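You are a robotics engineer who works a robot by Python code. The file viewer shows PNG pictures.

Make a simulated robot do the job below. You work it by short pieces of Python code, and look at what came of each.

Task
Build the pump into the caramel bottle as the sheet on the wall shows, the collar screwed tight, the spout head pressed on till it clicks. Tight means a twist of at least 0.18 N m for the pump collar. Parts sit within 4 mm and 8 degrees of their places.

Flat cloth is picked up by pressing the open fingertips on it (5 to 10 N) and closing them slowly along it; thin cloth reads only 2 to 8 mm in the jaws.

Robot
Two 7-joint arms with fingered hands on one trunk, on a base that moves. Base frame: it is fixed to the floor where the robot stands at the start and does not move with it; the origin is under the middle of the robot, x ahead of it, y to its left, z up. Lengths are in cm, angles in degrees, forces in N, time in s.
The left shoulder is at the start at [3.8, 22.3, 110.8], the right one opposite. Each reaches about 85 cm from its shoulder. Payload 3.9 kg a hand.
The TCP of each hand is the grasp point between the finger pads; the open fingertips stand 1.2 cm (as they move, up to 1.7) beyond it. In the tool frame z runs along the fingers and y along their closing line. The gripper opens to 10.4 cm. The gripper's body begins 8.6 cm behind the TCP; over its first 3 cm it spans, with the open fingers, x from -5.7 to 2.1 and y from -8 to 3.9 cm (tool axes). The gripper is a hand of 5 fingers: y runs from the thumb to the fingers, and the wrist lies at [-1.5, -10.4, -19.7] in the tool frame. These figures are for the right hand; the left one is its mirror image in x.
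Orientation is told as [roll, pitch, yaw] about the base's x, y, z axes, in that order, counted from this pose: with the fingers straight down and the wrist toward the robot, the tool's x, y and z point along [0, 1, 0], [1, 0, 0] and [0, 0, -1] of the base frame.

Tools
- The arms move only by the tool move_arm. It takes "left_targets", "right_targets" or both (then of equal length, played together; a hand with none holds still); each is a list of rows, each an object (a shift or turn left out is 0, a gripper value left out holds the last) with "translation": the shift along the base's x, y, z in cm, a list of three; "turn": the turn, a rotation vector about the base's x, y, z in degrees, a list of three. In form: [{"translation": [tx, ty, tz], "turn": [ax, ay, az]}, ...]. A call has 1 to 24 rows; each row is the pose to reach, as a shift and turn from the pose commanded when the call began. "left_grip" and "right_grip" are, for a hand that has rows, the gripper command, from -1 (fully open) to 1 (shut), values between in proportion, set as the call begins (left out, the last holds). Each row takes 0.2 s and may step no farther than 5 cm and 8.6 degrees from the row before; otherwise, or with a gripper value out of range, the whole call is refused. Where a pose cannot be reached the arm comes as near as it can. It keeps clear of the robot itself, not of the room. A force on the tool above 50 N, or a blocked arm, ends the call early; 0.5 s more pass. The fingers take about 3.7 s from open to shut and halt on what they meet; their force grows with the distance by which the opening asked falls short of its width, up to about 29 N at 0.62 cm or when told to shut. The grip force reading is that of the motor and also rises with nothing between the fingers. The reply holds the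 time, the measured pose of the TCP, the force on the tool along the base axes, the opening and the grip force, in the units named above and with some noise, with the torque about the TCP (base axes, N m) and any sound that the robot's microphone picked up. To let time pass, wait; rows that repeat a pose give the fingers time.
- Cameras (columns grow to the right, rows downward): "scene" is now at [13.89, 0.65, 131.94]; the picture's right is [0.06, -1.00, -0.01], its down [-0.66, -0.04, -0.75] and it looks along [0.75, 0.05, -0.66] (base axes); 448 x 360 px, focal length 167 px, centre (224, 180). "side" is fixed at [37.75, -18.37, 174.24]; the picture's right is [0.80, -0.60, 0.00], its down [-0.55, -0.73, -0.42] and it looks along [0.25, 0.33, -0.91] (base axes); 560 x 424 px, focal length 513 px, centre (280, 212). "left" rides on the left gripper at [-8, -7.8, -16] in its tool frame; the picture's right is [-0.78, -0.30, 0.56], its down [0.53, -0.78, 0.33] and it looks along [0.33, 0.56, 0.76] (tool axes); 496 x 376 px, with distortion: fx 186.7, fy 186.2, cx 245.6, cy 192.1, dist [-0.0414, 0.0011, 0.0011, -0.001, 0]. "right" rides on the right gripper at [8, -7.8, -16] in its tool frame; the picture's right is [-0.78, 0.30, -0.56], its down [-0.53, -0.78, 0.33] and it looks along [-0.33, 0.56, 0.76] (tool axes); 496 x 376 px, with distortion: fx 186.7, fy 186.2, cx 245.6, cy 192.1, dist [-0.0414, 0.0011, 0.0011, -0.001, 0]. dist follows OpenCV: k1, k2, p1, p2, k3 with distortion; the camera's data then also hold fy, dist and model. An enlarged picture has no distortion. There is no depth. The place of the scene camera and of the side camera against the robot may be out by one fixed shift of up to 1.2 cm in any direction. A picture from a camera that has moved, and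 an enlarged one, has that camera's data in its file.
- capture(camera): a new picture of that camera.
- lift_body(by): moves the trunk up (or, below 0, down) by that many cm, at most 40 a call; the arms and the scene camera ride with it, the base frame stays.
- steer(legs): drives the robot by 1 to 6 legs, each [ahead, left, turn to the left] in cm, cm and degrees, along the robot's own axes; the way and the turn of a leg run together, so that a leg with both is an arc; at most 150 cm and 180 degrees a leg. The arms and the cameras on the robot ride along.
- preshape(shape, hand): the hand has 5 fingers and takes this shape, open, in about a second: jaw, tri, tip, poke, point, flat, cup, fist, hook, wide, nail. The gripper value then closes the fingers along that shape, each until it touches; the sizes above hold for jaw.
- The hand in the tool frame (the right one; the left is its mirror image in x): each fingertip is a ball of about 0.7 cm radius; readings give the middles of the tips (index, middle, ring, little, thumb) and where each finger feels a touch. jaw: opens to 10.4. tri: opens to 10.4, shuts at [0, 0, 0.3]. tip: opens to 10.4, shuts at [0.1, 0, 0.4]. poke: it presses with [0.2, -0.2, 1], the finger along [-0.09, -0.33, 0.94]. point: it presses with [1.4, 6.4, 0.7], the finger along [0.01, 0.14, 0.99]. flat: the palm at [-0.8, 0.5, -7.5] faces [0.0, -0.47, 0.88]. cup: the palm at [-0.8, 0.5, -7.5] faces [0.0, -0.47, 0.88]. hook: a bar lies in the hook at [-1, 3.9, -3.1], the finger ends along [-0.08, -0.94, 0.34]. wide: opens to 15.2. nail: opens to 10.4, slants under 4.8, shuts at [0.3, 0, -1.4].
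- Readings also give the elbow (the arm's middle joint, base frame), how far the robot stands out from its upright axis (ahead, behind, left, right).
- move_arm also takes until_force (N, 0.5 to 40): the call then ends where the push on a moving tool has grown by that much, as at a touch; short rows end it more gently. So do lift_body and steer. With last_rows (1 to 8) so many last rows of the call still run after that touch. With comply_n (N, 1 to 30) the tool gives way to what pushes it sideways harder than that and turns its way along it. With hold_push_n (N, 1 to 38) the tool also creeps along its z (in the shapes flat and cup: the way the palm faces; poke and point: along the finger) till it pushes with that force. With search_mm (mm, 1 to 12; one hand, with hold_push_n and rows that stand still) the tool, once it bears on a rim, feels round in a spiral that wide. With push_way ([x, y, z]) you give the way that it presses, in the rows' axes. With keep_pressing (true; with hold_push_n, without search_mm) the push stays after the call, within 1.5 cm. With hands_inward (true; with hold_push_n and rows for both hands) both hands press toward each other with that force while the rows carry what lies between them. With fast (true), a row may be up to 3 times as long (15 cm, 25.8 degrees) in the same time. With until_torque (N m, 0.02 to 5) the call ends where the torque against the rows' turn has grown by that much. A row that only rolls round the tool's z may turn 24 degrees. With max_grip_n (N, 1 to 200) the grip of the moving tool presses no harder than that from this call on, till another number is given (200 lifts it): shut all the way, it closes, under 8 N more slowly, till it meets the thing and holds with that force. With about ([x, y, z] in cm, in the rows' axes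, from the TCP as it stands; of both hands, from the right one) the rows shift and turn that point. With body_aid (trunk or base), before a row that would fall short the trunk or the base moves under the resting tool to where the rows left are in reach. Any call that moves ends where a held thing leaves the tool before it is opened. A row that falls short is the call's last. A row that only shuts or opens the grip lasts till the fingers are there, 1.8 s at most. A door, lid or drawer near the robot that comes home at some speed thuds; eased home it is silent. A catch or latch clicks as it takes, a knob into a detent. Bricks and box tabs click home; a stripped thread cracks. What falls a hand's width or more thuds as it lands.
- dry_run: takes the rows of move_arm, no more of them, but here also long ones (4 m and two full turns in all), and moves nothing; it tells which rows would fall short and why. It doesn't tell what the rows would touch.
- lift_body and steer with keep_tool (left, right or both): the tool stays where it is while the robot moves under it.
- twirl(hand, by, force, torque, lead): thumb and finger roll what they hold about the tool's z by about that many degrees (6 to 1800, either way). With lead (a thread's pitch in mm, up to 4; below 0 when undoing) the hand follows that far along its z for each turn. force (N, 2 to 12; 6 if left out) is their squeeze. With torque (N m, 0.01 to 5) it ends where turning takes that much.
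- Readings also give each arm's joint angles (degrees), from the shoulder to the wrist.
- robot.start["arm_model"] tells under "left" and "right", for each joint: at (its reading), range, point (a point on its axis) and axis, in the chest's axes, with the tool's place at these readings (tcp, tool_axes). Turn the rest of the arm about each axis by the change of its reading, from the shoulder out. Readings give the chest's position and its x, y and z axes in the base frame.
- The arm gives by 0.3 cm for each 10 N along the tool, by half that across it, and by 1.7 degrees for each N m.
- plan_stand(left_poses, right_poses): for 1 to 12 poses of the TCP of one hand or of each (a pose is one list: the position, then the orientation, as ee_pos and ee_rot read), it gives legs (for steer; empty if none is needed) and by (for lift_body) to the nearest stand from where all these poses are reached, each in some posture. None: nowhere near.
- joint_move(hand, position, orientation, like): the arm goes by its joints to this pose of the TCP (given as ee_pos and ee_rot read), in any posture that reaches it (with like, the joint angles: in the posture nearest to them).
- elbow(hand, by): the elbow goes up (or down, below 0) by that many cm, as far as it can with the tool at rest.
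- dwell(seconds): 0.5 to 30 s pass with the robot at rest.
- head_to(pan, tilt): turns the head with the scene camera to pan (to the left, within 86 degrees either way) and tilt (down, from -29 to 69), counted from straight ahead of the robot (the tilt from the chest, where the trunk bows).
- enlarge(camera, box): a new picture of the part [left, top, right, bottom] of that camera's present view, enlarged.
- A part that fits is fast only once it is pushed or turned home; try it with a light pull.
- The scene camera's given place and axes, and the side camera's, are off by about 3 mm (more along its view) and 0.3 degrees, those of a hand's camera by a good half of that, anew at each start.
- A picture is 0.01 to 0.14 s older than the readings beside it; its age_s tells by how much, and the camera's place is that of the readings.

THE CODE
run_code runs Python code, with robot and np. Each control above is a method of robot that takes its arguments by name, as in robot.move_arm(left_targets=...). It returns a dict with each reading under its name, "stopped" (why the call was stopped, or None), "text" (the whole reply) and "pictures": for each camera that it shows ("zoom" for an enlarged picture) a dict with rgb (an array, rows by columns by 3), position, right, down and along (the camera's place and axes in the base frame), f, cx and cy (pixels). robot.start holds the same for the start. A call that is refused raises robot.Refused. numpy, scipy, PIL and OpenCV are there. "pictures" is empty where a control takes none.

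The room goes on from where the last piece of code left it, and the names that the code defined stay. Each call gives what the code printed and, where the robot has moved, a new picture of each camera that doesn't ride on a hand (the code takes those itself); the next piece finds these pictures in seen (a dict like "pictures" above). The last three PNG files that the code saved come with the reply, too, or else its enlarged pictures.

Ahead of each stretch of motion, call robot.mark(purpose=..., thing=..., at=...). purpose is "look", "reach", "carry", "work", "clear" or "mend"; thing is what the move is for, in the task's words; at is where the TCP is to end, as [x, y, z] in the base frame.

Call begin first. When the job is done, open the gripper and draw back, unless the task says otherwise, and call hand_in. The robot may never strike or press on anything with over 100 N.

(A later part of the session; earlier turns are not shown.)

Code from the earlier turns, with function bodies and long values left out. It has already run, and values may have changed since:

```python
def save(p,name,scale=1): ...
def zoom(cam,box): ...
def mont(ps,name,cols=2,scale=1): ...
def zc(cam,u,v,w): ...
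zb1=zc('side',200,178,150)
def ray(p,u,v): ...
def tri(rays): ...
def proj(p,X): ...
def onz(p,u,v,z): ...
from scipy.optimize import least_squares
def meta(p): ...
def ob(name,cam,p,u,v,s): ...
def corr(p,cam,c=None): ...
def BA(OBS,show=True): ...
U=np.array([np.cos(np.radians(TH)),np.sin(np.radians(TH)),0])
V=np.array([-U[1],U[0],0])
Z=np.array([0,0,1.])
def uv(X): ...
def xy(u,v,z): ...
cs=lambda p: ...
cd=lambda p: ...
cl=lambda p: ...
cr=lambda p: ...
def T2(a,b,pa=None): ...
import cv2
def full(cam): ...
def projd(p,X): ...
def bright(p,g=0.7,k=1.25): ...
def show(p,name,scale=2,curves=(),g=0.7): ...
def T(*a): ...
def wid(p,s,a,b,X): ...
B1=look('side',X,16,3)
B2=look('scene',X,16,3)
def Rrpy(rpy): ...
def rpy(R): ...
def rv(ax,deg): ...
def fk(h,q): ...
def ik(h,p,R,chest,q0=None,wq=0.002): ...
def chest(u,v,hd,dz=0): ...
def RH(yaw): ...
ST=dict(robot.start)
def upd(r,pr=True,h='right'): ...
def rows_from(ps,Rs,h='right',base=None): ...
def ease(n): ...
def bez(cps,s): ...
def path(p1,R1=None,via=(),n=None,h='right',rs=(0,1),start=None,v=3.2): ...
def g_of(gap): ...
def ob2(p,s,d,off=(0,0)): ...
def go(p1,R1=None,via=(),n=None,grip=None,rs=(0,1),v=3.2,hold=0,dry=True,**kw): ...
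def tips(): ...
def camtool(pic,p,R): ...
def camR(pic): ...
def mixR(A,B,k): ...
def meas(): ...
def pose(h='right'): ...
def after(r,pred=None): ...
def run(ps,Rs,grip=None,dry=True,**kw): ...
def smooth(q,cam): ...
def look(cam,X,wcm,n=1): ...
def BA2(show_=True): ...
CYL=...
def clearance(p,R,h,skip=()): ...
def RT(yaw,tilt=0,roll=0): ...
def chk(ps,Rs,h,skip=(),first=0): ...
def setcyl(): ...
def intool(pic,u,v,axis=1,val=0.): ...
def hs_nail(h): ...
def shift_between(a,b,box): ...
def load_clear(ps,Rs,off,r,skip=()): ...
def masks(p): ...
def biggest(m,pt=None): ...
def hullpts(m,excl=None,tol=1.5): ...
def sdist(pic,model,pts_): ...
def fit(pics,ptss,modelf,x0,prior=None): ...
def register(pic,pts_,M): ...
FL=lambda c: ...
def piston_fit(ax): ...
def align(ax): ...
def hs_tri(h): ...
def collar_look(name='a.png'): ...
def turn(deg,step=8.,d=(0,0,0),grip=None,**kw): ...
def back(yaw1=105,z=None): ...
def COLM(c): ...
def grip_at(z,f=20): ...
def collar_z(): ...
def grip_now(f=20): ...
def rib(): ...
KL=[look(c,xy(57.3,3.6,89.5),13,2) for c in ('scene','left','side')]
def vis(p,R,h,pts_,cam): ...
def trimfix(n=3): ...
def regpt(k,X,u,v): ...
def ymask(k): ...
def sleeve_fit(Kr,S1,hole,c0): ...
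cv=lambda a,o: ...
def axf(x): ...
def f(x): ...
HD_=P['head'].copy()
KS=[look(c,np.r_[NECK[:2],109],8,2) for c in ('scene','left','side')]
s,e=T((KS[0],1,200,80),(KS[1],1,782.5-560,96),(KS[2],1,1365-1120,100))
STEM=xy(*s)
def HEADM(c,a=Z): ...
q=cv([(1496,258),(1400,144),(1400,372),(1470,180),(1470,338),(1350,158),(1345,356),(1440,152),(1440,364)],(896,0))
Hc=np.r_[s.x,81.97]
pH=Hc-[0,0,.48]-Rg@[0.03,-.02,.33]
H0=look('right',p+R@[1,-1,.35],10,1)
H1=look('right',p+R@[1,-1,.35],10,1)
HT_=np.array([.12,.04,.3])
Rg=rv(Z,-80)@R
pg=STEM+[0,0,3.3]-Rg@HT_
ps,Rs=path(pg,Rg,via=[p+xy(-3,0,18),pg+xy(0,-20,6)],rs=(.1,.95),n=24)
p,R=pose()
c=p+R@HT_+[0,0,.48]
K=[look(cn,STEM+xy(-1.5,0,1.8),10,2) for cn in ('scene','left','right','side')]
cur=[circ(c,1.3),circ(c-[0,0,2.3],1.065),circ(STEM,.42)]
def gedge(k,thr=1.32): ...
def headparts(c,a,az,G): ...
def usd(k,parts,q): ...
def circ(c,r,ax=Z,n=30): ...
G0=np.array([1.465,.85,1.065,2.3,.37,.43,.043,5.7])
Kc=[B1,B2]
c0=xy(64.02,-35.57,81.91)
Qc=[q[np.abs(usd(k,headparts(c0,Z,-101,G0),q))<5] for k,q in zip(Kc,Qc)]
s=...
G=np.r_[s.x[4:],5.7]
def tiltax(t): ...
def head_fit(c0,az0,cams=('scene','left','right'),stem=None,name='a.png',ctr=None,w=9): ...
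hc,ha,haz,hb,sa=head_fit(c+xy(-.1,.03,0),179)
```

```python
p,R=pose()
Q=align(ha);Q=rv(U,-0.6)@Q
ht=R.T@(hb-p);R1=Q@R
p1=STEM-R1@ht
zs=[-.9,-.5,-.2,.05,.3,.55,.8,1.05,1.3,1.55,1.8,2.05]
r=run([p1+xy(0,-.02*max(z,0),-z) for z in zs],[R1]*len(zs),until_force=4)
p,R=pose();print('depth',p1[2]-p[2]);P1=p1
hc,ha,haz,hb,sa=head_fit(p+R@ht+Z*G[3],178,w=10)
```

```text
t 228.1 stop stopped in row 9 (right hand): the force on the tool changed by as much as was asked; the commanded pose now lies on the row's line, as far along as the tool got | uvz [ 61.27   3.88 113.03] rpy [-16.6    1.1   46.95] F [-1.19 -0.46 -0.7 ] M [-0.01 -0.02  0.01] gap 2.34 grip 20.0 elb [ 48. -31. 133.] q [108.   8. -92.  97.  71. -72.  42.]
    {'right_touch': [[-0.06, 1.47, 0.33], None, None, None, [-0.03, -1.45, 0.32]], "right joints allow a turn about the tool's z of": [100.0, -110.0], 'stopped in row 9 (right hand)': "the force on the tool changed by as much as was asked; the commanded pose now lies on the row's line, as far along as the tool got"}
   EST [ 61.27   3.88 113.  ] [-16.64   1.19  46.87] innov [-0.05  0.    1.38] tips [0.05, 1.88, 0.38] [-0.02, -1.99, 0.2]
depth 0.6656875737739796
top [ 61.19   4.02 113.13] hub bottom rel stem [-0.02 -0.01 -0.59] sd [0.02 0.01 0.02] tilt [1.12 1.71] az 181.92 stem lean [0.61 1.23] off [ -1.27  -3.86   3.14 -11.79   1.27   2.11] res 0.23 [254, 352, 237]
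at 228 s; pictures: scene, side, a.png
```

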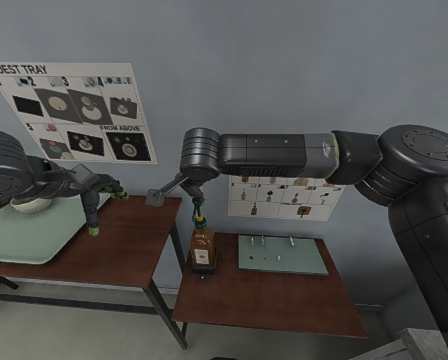

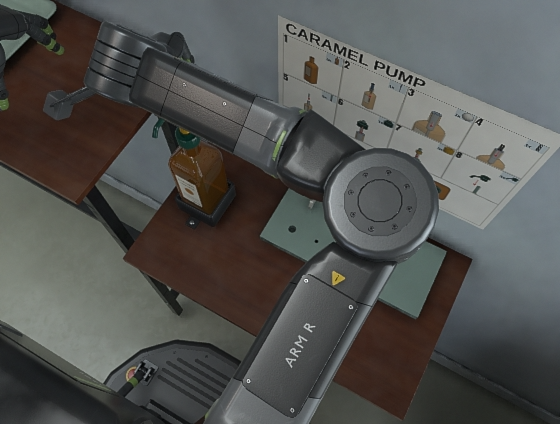

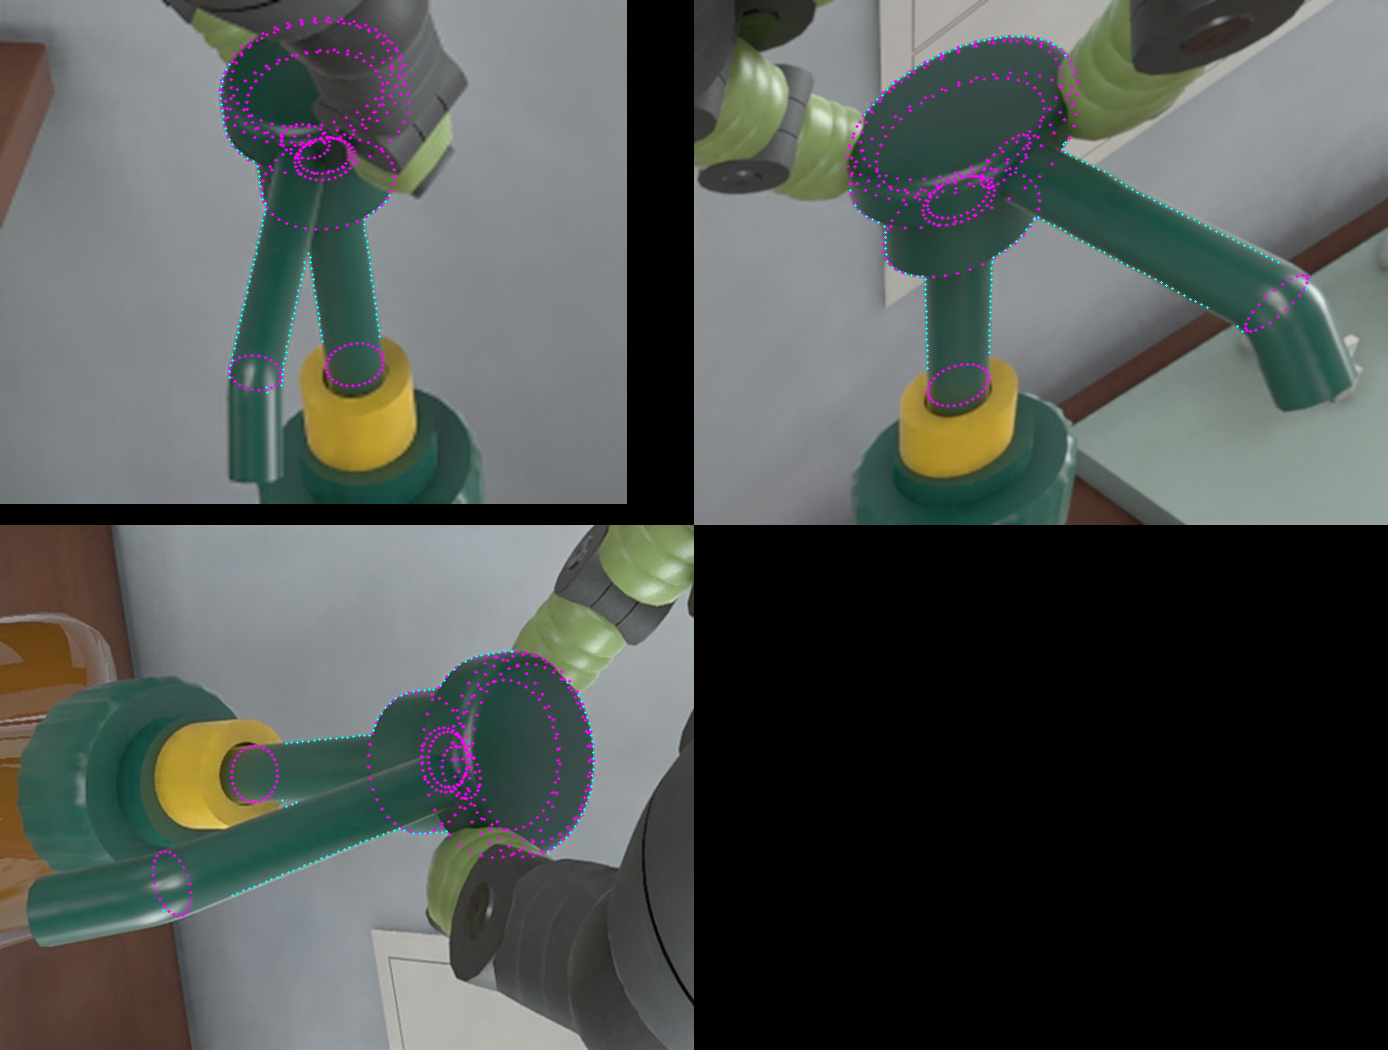

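```python
for k,(a,b,c_,d_) in ((KL[0],((128,93),(286,108),(158,260),(302,274))),(KL[2],((162,82),(326,173),(230,256),(382,346))),(KL[1],((158,174),(342,82),(149,279),(297,211))),(cd(zb1),((189,201.5),(265.5,238.5),(220,283.5),(291,321)))):
    e1=uv(onz(k,*a,94.0)-onz(k,*b,94.0));e2=uv(onz(k,*c_,85)-onz(k,*d_,85));print([round(np.degrees(np.arctan2(e[1],e[0]))-90,2) for e in (e1,e2)])
robot.mark(purpose='work',thing='spout head',at=(pose()[0]-[0,0,.8]).tolist())
p,R=pose();R1=rv(Z,-3.2)@R;p1=p+R@ht-R1@ht
zs=np.r_[-.03,0,np.arange(1,15)*.09]
r=run([p1+xy(-.01*z,-.02*z,-z) for z in zs],[mixR(R,R1,.6)]+[R1]*(len(zs)-1),until_force=17,grip=1,max_grip_n=28)
p,R=pose();print('depth',P1[2]-p[2])
hc,ha,haz,hb,sa=head_fit(p+R@ht+Z*G[3],179,w=10)
```

```text
[np.float64(-2.33), np.float64(-2.11)]
[np.float64(-2.18), np.float64(-3.38)]
[np.float64(-2.24), np.float64(-2.89)]
[np.float64(1.02), np.float64(-0.62)]
t 231.7 stop None | uvz [ 61.2    3.87 112.29] rpy [-16.7    1.    43.65] F [-0.59  0.15  8.5 ] M [0.   0.01 0.  ] gap 2.24 grip 27.8 elb [ 48. -30. 133.] q [107.   7. -93.  97.  69. -73.  46.]
    {'right_touch': [[0.03, 1.54, 0.4], None, None, None, [0.05, -1.46, 0.27]], "right joints allow a turn about the tool's z of": [90.0, -120.0], 'heard': 'snap'}
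   EST [ 61.23   3.86 112.3 ] [-16.69   1.05  43.66] innov [-0.02  0.02  0.56] tips [0.01, 1.81, 0.27] [0.12, -1.81, 0.21]
depth 1.3612798743660477
top [ 61.13   3.96 112.39] hub bottom rel stem [-0.07 -0.03 -1.33] sd [0.03 0.02 0.03] tilt [1.01 0.78] az 176.28 stem lean [1.73 1.95] off [-5.69 -7.17 -5.05 -9.33  3.05 -1.91] res 0.28 [245, 294, 205]
at 232 s; pictures: scene, side, a.png
```

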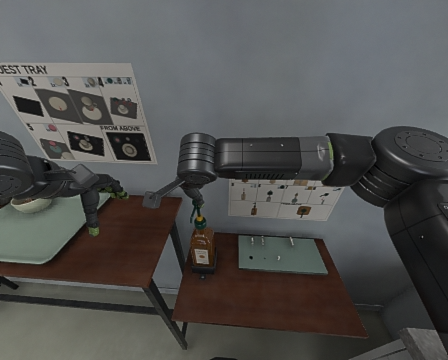

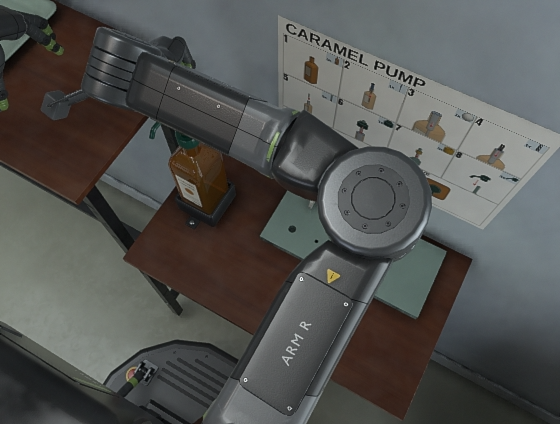

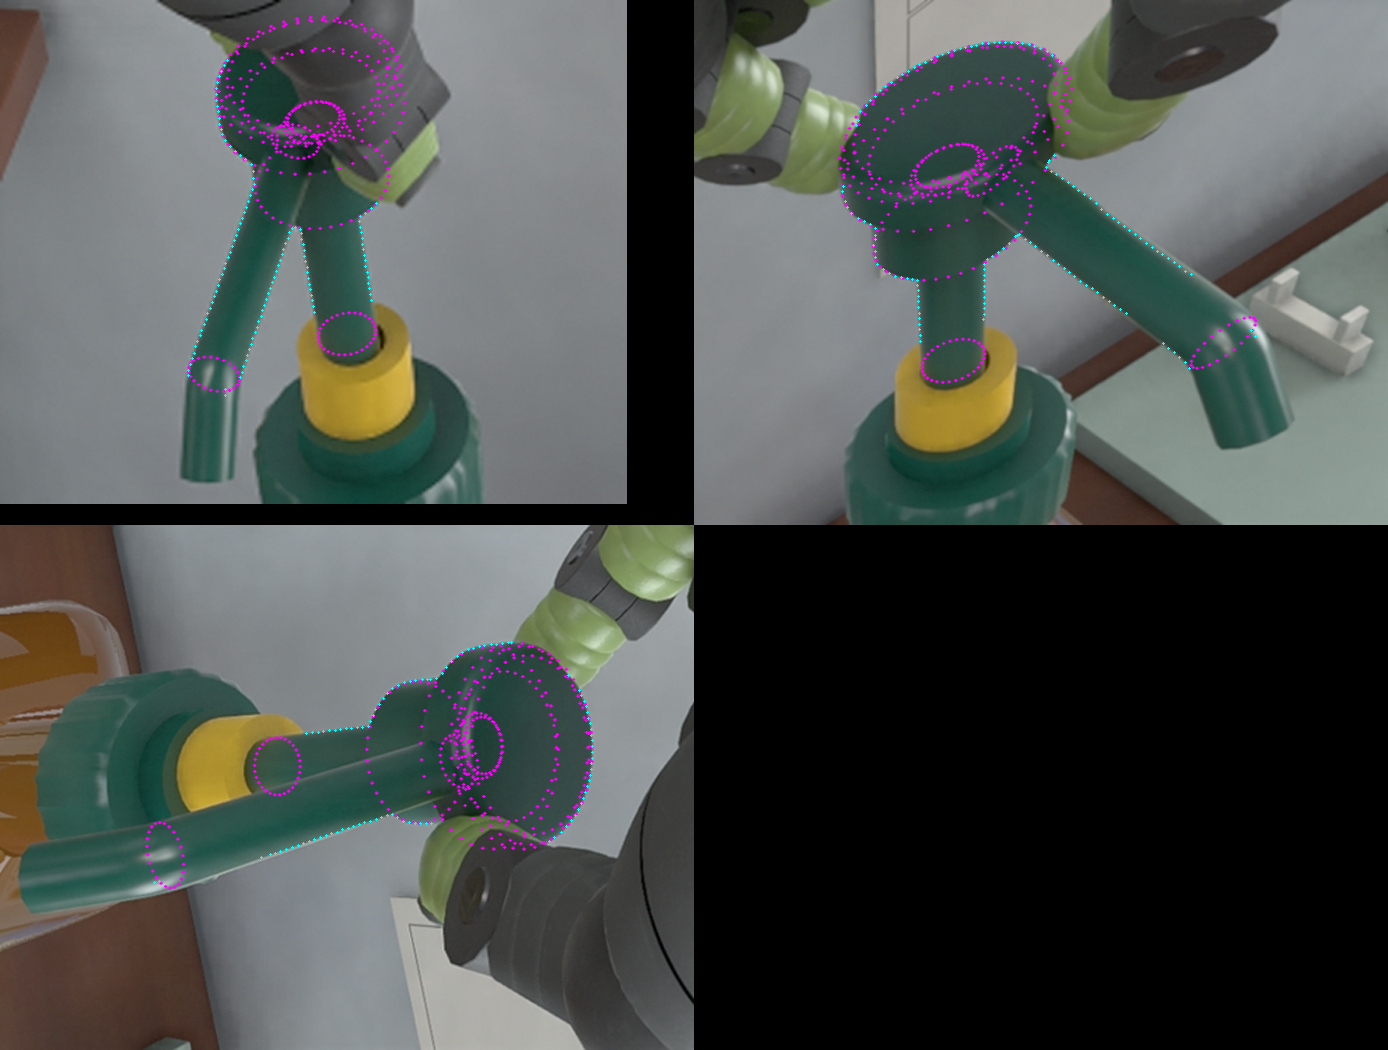

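```python
p,R=pose()
r=run([p+[0,0,-z] for z in (.08,.16,.22)],[R]*3,until_force=10)
p,R=pose();hc2=head_fit(p+R@ht+Z*G[3],177,w=10,name='b.png')[0]
Fz=r['right_contact_force'][2]
up=max(Fz,0)*0.03+0.2
r=run([p+[0,0,up*t] for t in (.3,.6,.85,1)],[R]*4)
p,R=pose();hc3=head_fit(p+R@ht+Z*G[3],177,w=10)[0]
```

```text
t 232.6 stop None | uvz [ 61.33   3.95 112.31] rpy [-16.7    0.9   43.65] F [-0.3  -0.42 11.5 ] M [0.01 0.02 0.  ] gap 2.24 grip 28.1 elb [ 49. -30. 133.] q [107.   7. -93.  96.  69. -73.  46.]
    {'right_touch': [[0.08, 1.53, 0.37], None, None, None, [0.1, -1.43, 0.32]], "right joints allow a turn about the tool's z of": [90.0, -120.0]}
   EST [ 61.31   3.9  112.2 ] [-16.72   0.98  43.64] innov [0.14 0.06 0.23] tips [0.01, 1.81, 0.27] [0.12, -1.81, 0.21]
top [ 61.12   3.96 112.27] hub bottom rel stem [-0.09 -0.04 -1.45] sd [0.02 0.02 0.03] tilt [1.13 0.75] az 176.27 stem lean [2.34 2.11] off [ -6.44 -14.47  -9.86 -11.12   7.42  -4.41] res 0.26 [255, 296, 210]
t 233.8 stop None | uvz [ 61.28   3.97 112.3 ] rpy [-16.7    1.2   43.65] F [ 0.76 -0.01  3.3 ] M [-0.01  0.01  0.01] gap 2.21 grip 28.4 elb [ 48. -30. 133.] q [107.   7. -93.  96.  70. -73.  46.]
    {'right_touch': [[0.01, 1.5, 0.4], None, None, None, [0.0, -1.38, 0.37]], "right joints allow a turn about the tool's z of": [90.0, -120.0]}
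   EST [ 61.35   3.94 112.35] [-16.66   1.22  43.62] innov [ 0.04  0.05 -0.4 ] tips [0.01, 1.81, 0.27] [0.08, -1.86, 0.19]
top [ 61.15   3.97 112.39] hub bottom rel stem [-0.05 -0.03 -1.34] sd [0.02 0.02 0.03] tilt [1.01 0.85] az 176.03 stem lean [1.64 1.88] off [-5.47 -7.87 -3.17 -8.04  5.04 -6.09] res 0.22 [253, 294, 203]
at 234 s; pictures: scene, side, b.png, a.png
```

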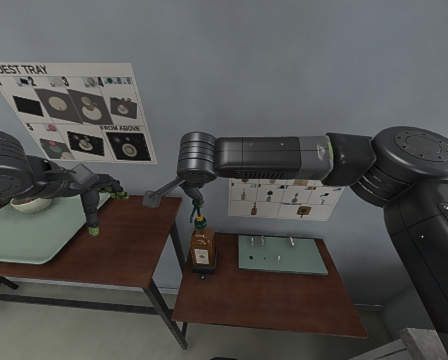

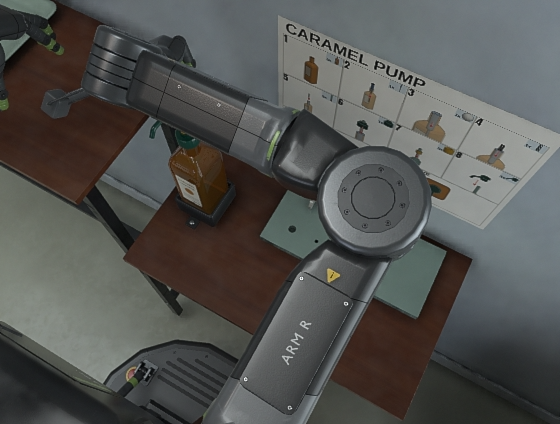

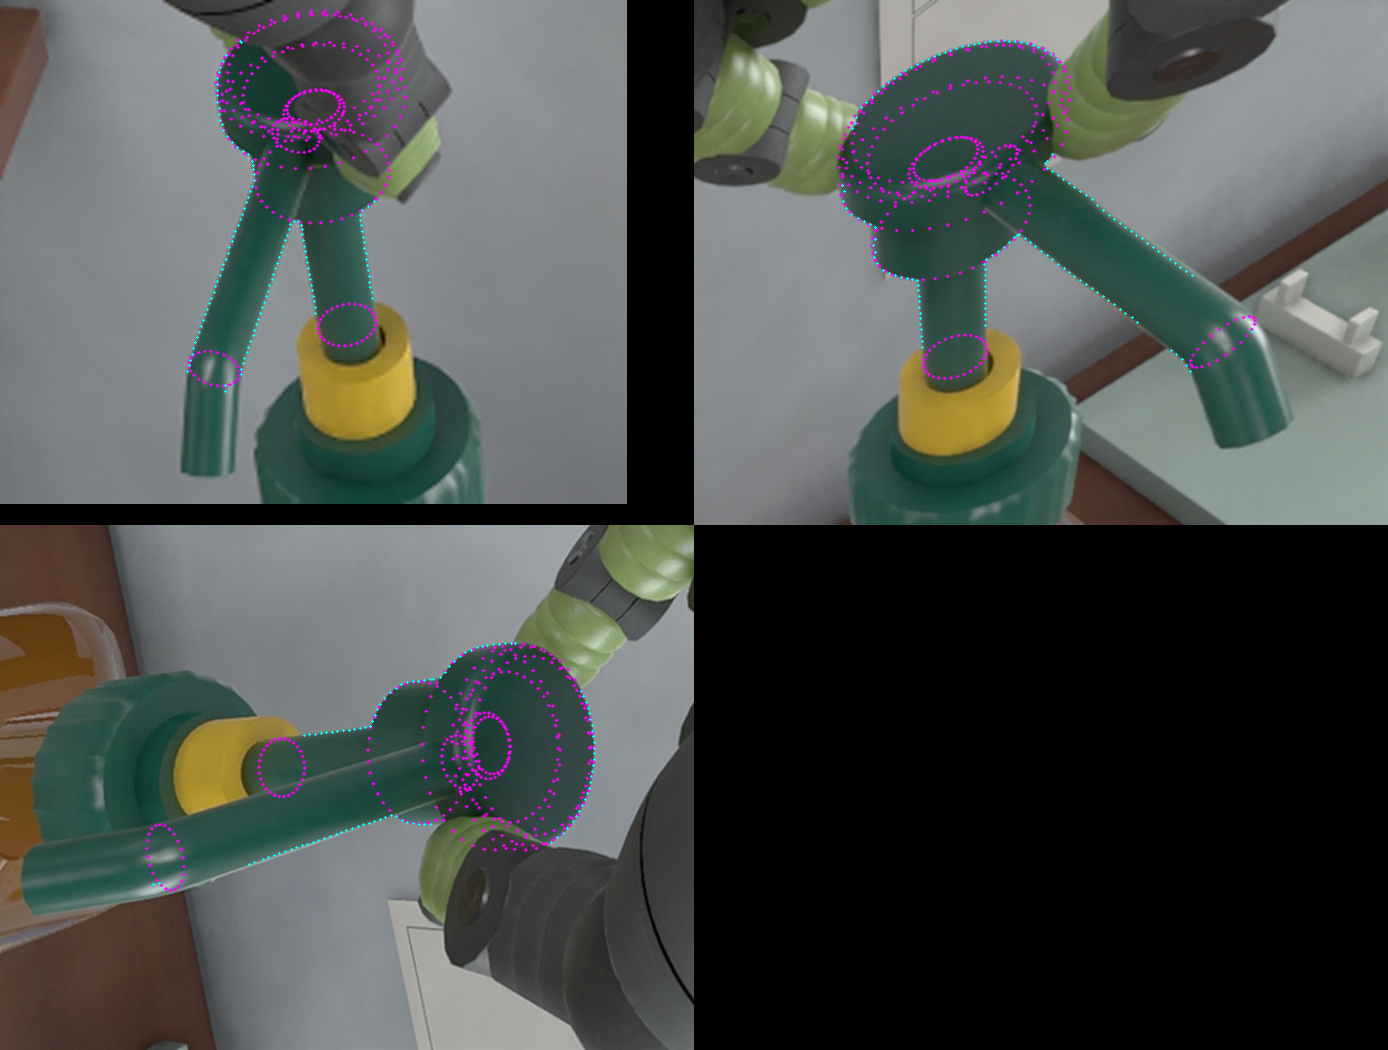

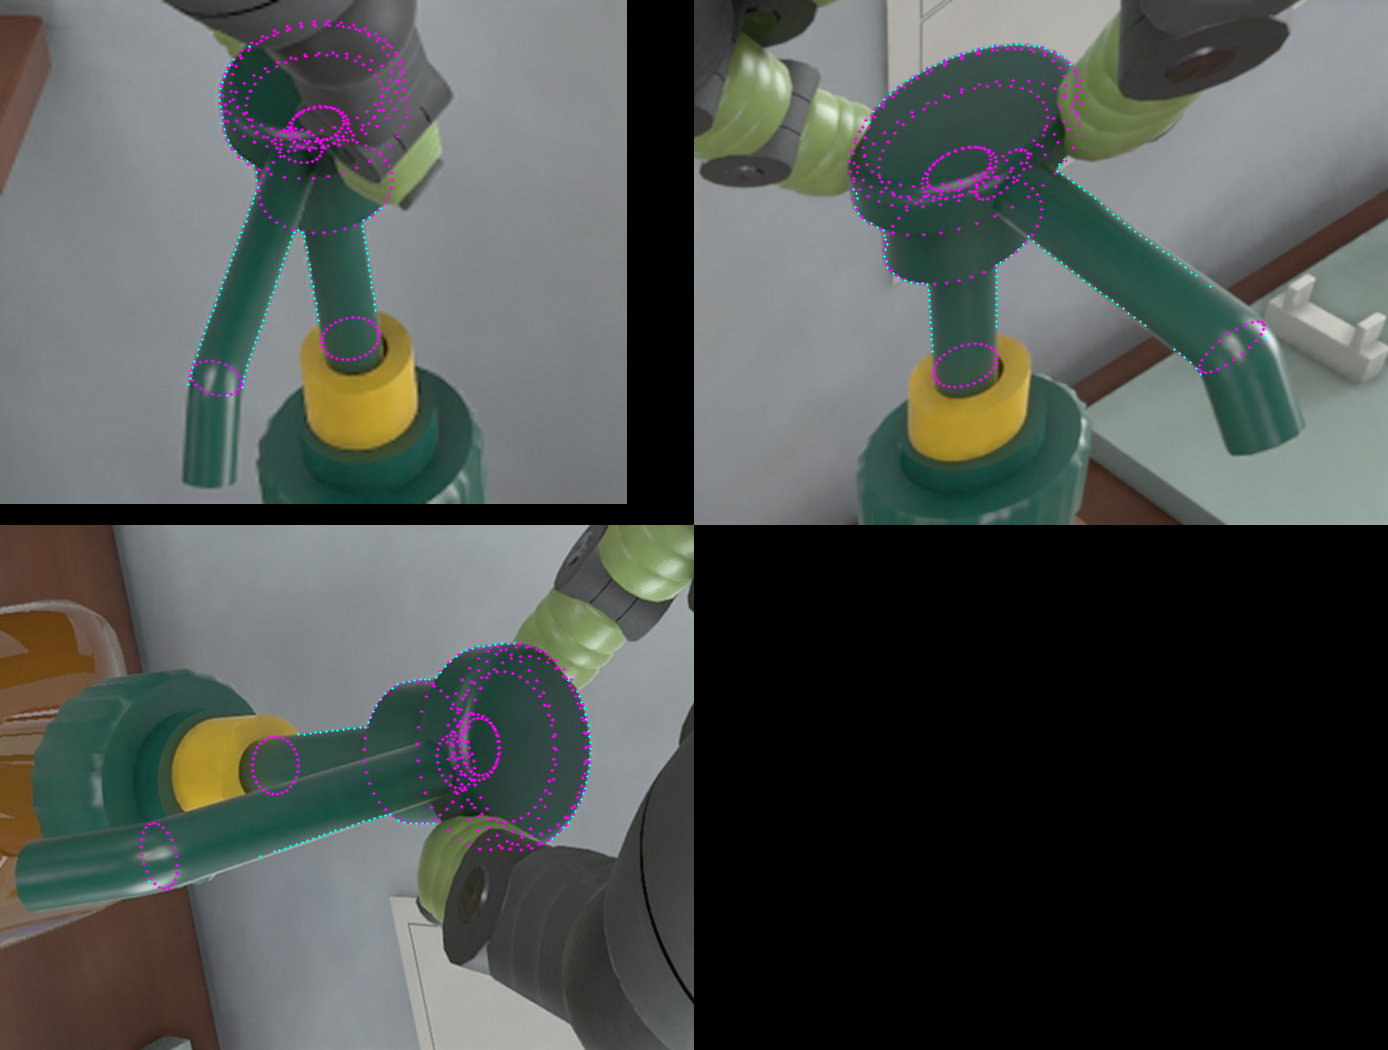

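```python
p,R=pose()
r=run([p+[0,0,z] for z in (.17,.34,.5)],[R]*3)
p,R=pose();hc3=head_fit(hc,177,w=10)[0]
```

```text
t 234.9 stop None | uvz [ 61.34   3.78 112.41] rpy [-16.5    1.3   43.65] F [-0.39 -0.38 -3.  ] M [-0.05  0.02 -0.02] gap 2.21 grip 28.1 elb [ 48. -30. 133.] q [107.   7. -93.  96.  70. -74.  46.]
    {'right_touch': [[0.04, 1.46, 0.38], None, None, None, [0.25, -1.4, 0.32]], "right joints allow a turn about the tool's z of": [90.0, -120.0]}
   EST [ 61.34   3.8  112.42] [-16.54   1.36  43.59] innov [-0.   -0.14 -0.43] tips [-0.05, 1.78, 0.34] [0.13, -1.81, 0.23]
top [ 61.17   3.97 112.55] hub bottom rel stem [-0.02 -0.02 -1.17] sd [0.02 0.01 0.03] tilt [0.7  0.74] az 175.35 stem lean [0.71 1.46] off [-2.43 -2.19  3.2  -5.12 -0.2   0.81] res 0.19 [258, 291, 204]
at 235 s; pictures: scene, side, a.png
```

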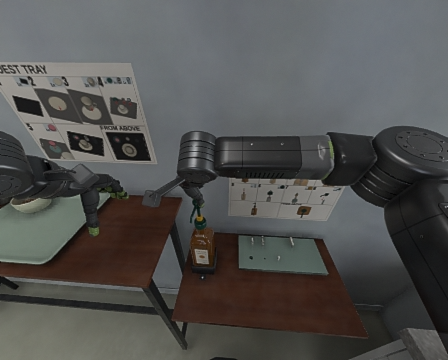

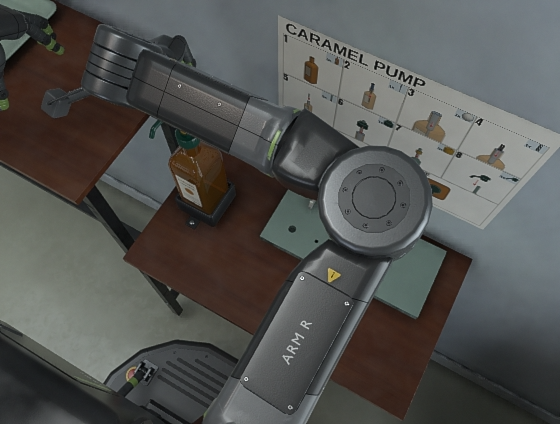

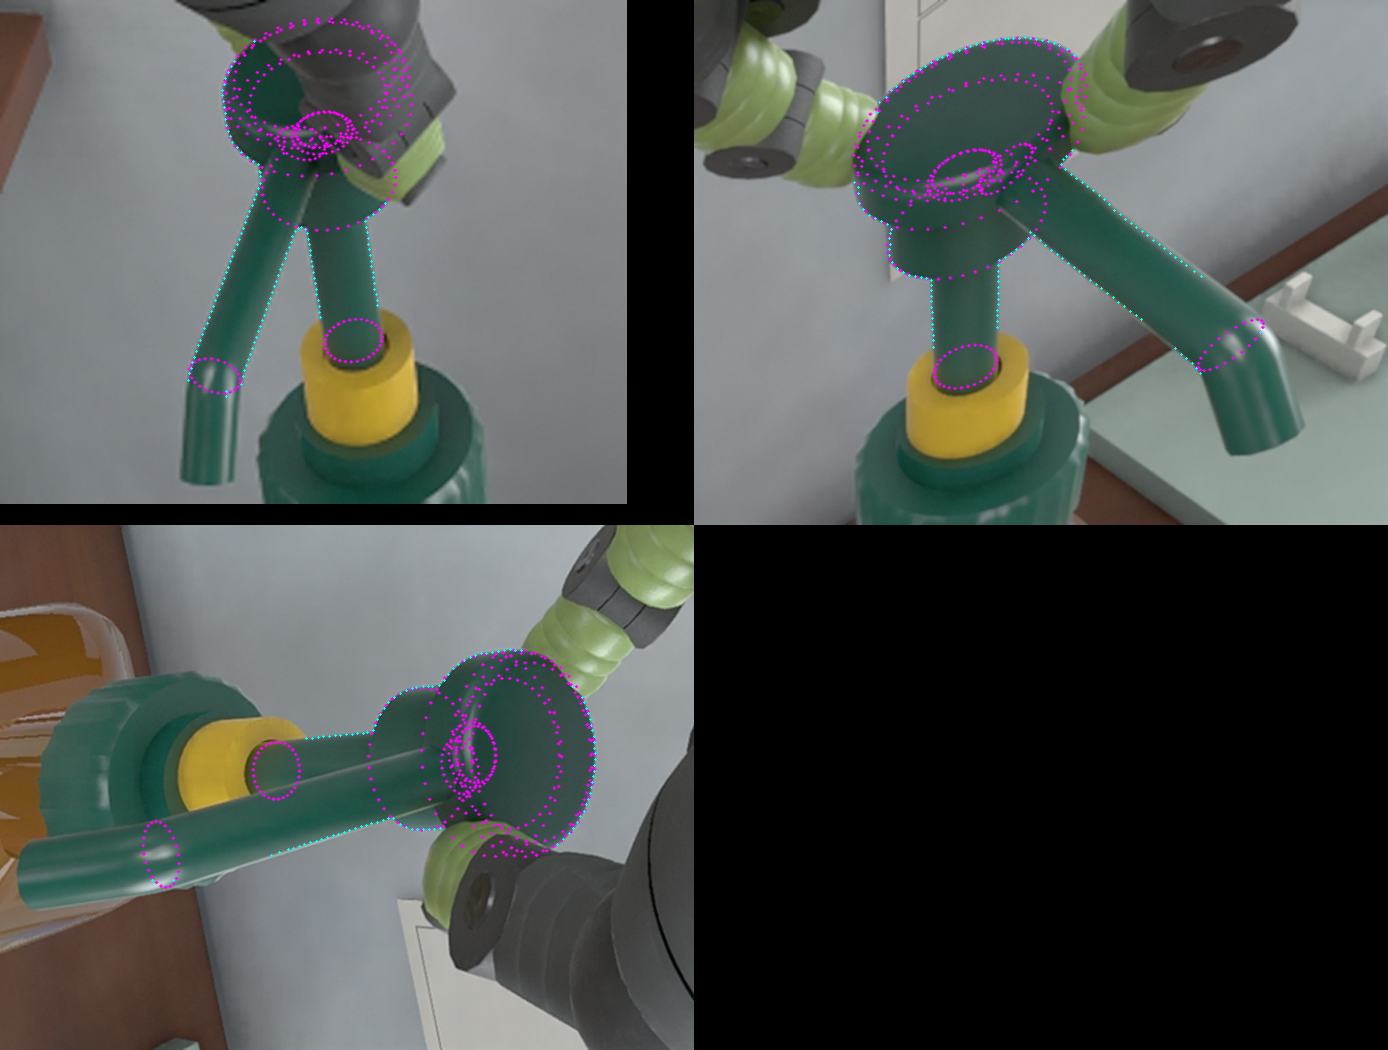

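```python
import inspect
p,R=pose()
print(uv(p),R)
print(ST['text'])
```

```text
[ 61.34   3.8  112.42] [[-0.89  0.38  0.25]
 [ 0.36  0.92 -0.13]
 [-0.28 -0.02 -0.96]]
time_s: 234.9
left_ee_pos: [38.9, 43.4, 115.19]
left_ee_rot: [0.1, -0.1, 24.0]
left_contact_force: [0.2, 0.9, -0.2]
left_moment: [-0.01, 0.01, 0.03]
left_finger_gap: 10.35
left_grip_force: 0.0
left_shape: jaw
left_fingertips: [[-0.61, 5.8, 0.32], [1.13, 5.92, 0.4], [2.82, 6.04, 0.04], [4.27, 5.69, -1.87], [-0.06, -5.91, 0.26]]
left_joint angles: [69.3, 74.2, -39.2, 132.2, 75.7, -94.3, 50.9]
left_elbow: [5.61, 54.56, 121.35]
right_ee_pos: [54.47, 28.45, 112.41]
right_ee_rot: [-16.5, 1.3, 67.7]
right_contact_force: [-0.2, -0.5, -3.0]
right_moment: [-0.05, 0.0, -0.02]
right_finger_gap: 2.21
right_grip_force: 28.1
right_shape: tip
right_fingertips: [[-0.05, 1.78, 0.34], [-0.83, -0.15, -5.79], [-2.48, -0.43, -6.48], [-3.66, -0.62, -7.14], [0.13, -1.81, 0.23]]
right_touch: [[0.04, 1.46, 0.38], -, -, -, [0.25, -1.4, 0.32]]
right_joint angles: [107.3, 6.9, -92.6, 96.3, 69.8, -73.5, 45.6]
right_elbow: [56.62, -8.07, 133.01]
right joints allow a turn about the tool's z of: [90.0, -120.0]
trunk travel left (down, up): [-34.8, 4.3]
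robot x, y, heading: [16.83, 0.86, 23.9]
stands out: [49.7, 33.5, 61.2, 29.1]
chest position: [14.53, 0.0, 123.46]
chest axes: [[0.9139, 0.4058, -0.0091], [-0.4058, 0.914, -0.002], [0.0075, 0.0055, 1.0]]
head pan, tilt: [3.6, 35.6]
at 235 s; pictures: none, as the robot has not moved
```

```python
p,R=pose()
END=xy(50,-13,122)
robot.mark(purpose='clear',thing='spout head',at=[float(x) for x in END])
p1=p-Z*0.15
r=run([p1],[R],grip=g_of(5.2),max_grip_n=30)
print(ST['right_finger_gap'],ST['right_touch'] if 'right_touch' in ST else None,ST['right_contact_force'])
```

```text
t 235.6 stop None | uvz [ 61.37   3.77 112.66] rpy [-16.7    1.2   43.55] F [ 0.59 -0.15  0.5 ] M [-0.01 -0.04  0.02] gap 2.72 grip 0.2 elb [ 48. -30. 133.] q [107.   7. -93.  96.  70. -73.  46.]
    {'right_touch': [[0.12, 1.41, 0.51], None, None, None, [0.12, -1.43, 0.36]], "right joints allow a turn about the tool's z of": [90.0, -120.0]}
   EST [ 61.35   3.79 112.72] [-16.64   1.27  43.6 ] innov [ 0.01 -0.01  0.45] tips [-0.05, 2.07, 0.43] [0.1, -2.16, 0.35]
2.72 [[0.12, 1.41, 0.51], None, None, None, [0.12, -1.43, 0.36]] [0.6, 0.1, 0.5]
at 236 s; pictures: scene, side
```

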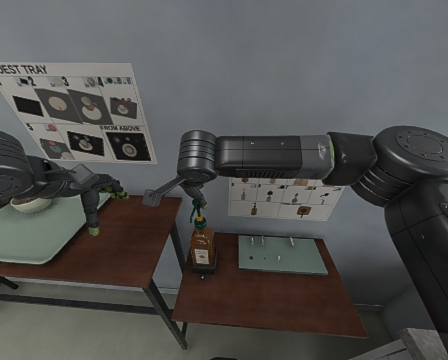

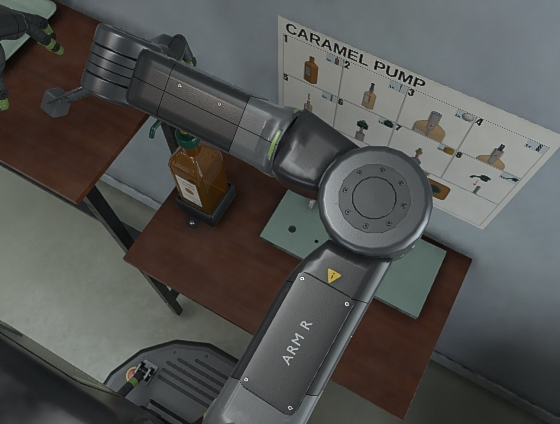

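```python
r=robot.capture(camera='right')
print(r['text'][:2500])
from PIL import Image
Image.fromarray(r['pictures']['right']['rgb']).resize((992,752)).save('a.png')
```

```text
taken
at 236 s; pictures: a.png
```

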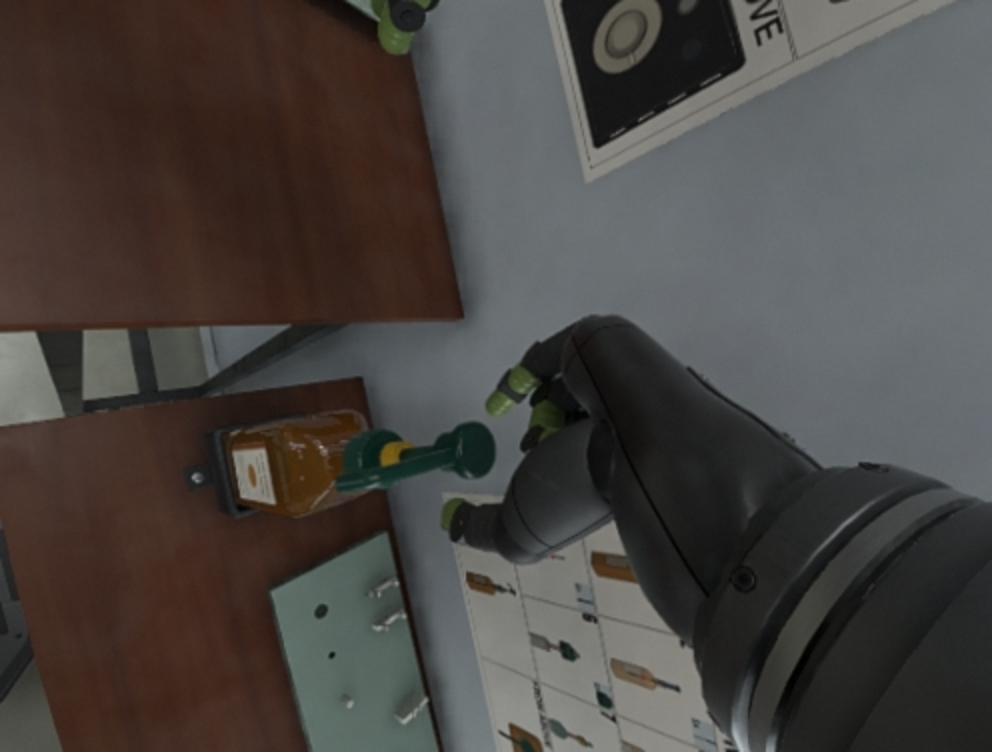

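```python
print(uv(hc),uv(STEM),G)
res=head_fit(xy(61.3,3.85,112.5),175.5,cams=('scene','left','right'),w=10)
```

```text
[ 61.13   3.96 112.39] [ 61.16   3.97 111.35] [1.47 0.8  1.08 2.37 0.38 0.51 0.04 5.7 ]
top [ 61.13   4.   112.53] hub bottom rel stem [-0.07 -0.03 -1.2 ] sd [0.02 0.02 0.03] tilt [0.98 1.69] az 175.47 stem lean [1.93 1.82] off [-4.05 -3.46 -1.59 -4.02  5.94 -1.53] res 0.23 [265, 323, 265]
at 236 s; pictures: a.png
```

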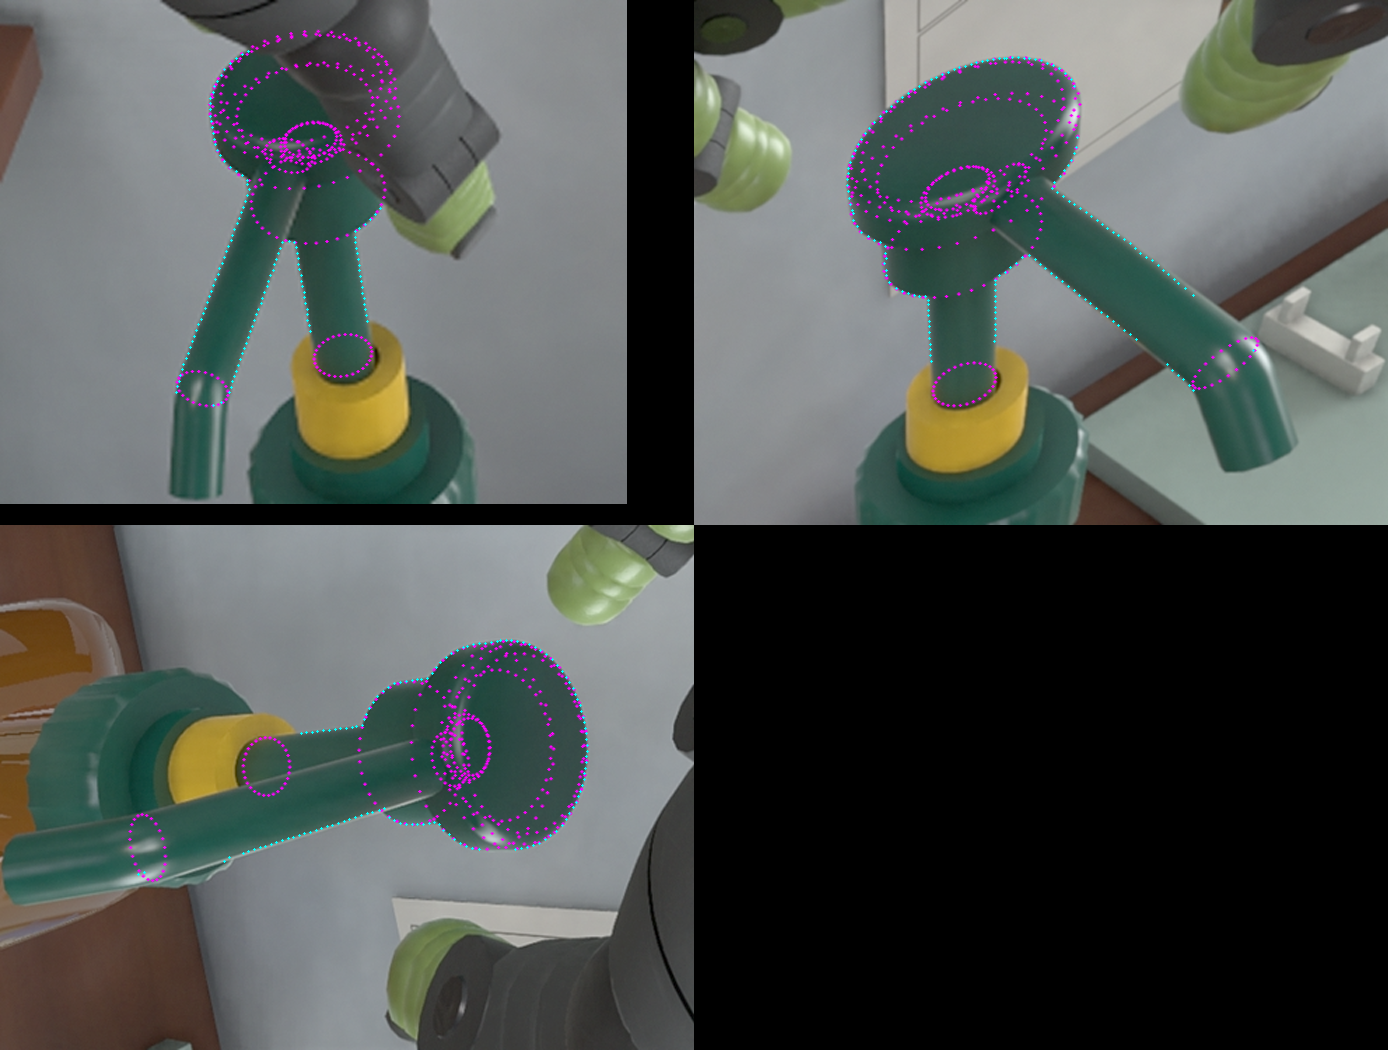

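```python
p,R=pose()
END=xy(50,-14,121)
R1=RT(25,0,0)
ps,Rs=path(END,R1,via=[p+Z*7,p+Z*9.5],rs=(0.2,1))
for a in ps: print(uv(a))
print(robot.dry_run(right_targets=rows_from(ps,Rs))['text'])
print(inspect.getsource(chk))
print(chk(ps,Rs,'right'))
```

```text
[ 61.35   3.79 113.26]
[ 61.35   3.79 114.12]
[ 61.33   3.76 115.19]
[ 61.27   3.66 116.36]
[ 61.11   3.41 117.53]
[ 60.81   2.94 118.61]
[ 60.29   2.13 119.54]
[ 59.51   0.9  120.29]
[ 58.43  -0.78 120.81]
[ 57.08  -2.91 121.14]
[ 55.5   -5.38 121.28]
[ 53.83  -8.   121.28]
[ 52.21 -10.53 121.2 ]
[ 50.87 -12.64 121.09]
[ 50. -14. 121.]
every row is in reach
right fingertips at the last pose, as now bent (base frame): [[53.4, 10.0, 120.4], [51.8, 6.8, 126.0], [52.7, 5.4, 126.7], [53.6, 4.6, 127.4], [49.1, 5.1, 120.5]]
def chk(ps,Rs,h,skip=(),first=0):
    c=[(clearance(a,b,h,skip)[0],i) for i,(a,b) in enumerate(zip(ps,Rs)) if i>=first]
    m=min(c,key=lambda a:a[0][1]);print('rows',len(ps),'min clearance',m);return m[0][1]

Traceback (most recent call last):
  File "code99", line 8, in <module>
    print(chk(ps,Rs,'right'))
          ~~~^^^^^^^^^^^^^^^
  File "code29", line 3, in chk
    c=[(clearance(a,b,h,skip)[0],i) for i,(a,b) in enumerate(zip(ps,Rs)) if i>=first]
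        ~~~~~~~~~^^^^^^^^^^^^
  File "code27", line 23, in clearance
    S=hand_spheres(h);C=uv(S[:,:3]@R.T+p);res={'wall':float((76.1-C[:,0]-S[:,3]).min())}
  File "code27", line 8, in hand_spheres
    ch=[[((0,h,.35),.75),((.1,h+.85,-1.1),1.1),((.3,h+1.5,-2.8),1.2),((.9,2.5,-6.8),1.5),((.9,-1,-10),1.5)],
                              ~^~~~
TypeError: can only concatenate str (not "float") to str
at 236 s; pictures: scene, side
```

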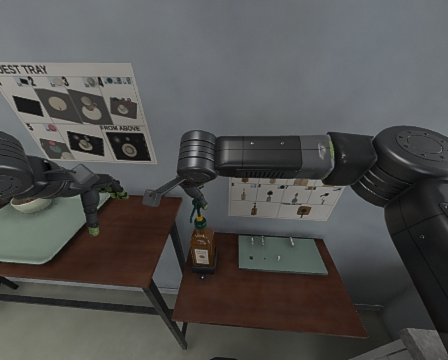

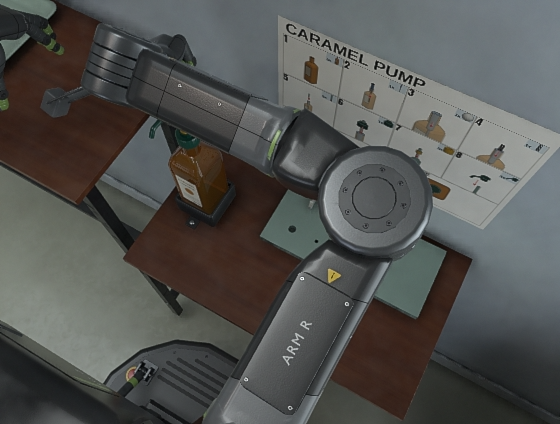

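```python
try: chk(ps,Rs,5.9,first=3)
except Exception as e: print(e)
robot.mark(purpose='clear',thing='spout head',at=[float(x) for x in END])
r=run(ps,Rs,grip=-1)
```

```text
rows 15 min clearance (('stem', 6.11), 3)
t 240.3 stop None | uvz [ 49.86 -14.01 120.87] rpy [ 0.2  -0.2  24.85] F [-0.16 -0.37  0.4 ] M [-0.04  0.01 -0.01] gap 10.41 grip 0.1 elb [ 40. -49. 134.] q [114.  43. -77. 129.  89. -84.  65.]
    {"right joints allow a turn about the tool's z of": [150.0, -210.0]}
   EST [ 49.95 -14.02 120.9 ] [ 0.07 -0.1  24.97] innov [-0.09 -0.04 -0.19] tips [0.01, 5.78, 0.15] [0.02, -5.92, 0.18]
at 240 s; pictures: scene, side
```

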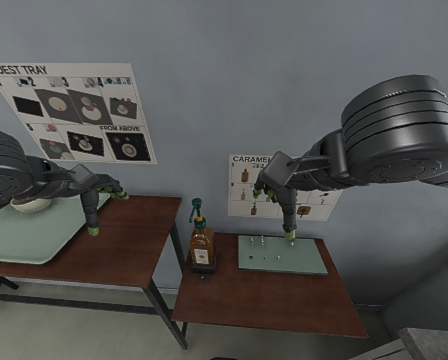

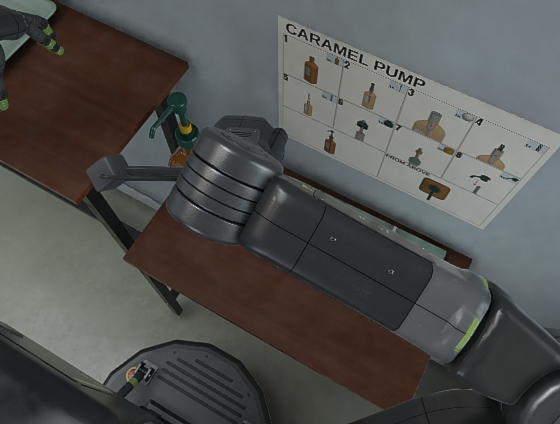

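```python
res=head_fit(xy(61.15,4.0,112.5),175.5,cams=('scene','left','side'),w=10,name='a.png')
z1=robot.enlarge(camera='side',box=[270,10,545,235])['pictures']['zoom']
Image.fromarray(z1['rgb']).resize((z1['rgb'].shape[1]*2,z1['rgb'].shape[0]*2),Image.LANCZOS).save('b.png')
ims=[show(look('scene',xy(61,4,97),42,2),None,1.5),show(look('scene',xy(61,4,106),16,2),None,1.5),
     show(robot.enlarge(camera='side',box=[300,118,364,166])['pictures']['zoom'],None,1.25),
     show(robot.enlarge(camera='side',box=[398,162,470,216])['pictures']['zoom'],None,1.25)]
mont(ims,'c.png',2)
```

```text
top [ 61.2    4.   112.46] hub bottom rel stem [-0.01 -0.03 -1.26] sd [0.02 0.02 0.03] tilt [1.06 1.6 ] az 175.3 stem lean [1.11 1.77] off [-8.32 -4.7  -2.45 -4.49  0.12 -0.19] res 0.29 [365, 322, 194]
at 240 s; pictures: a.png, b.png, c.png
```

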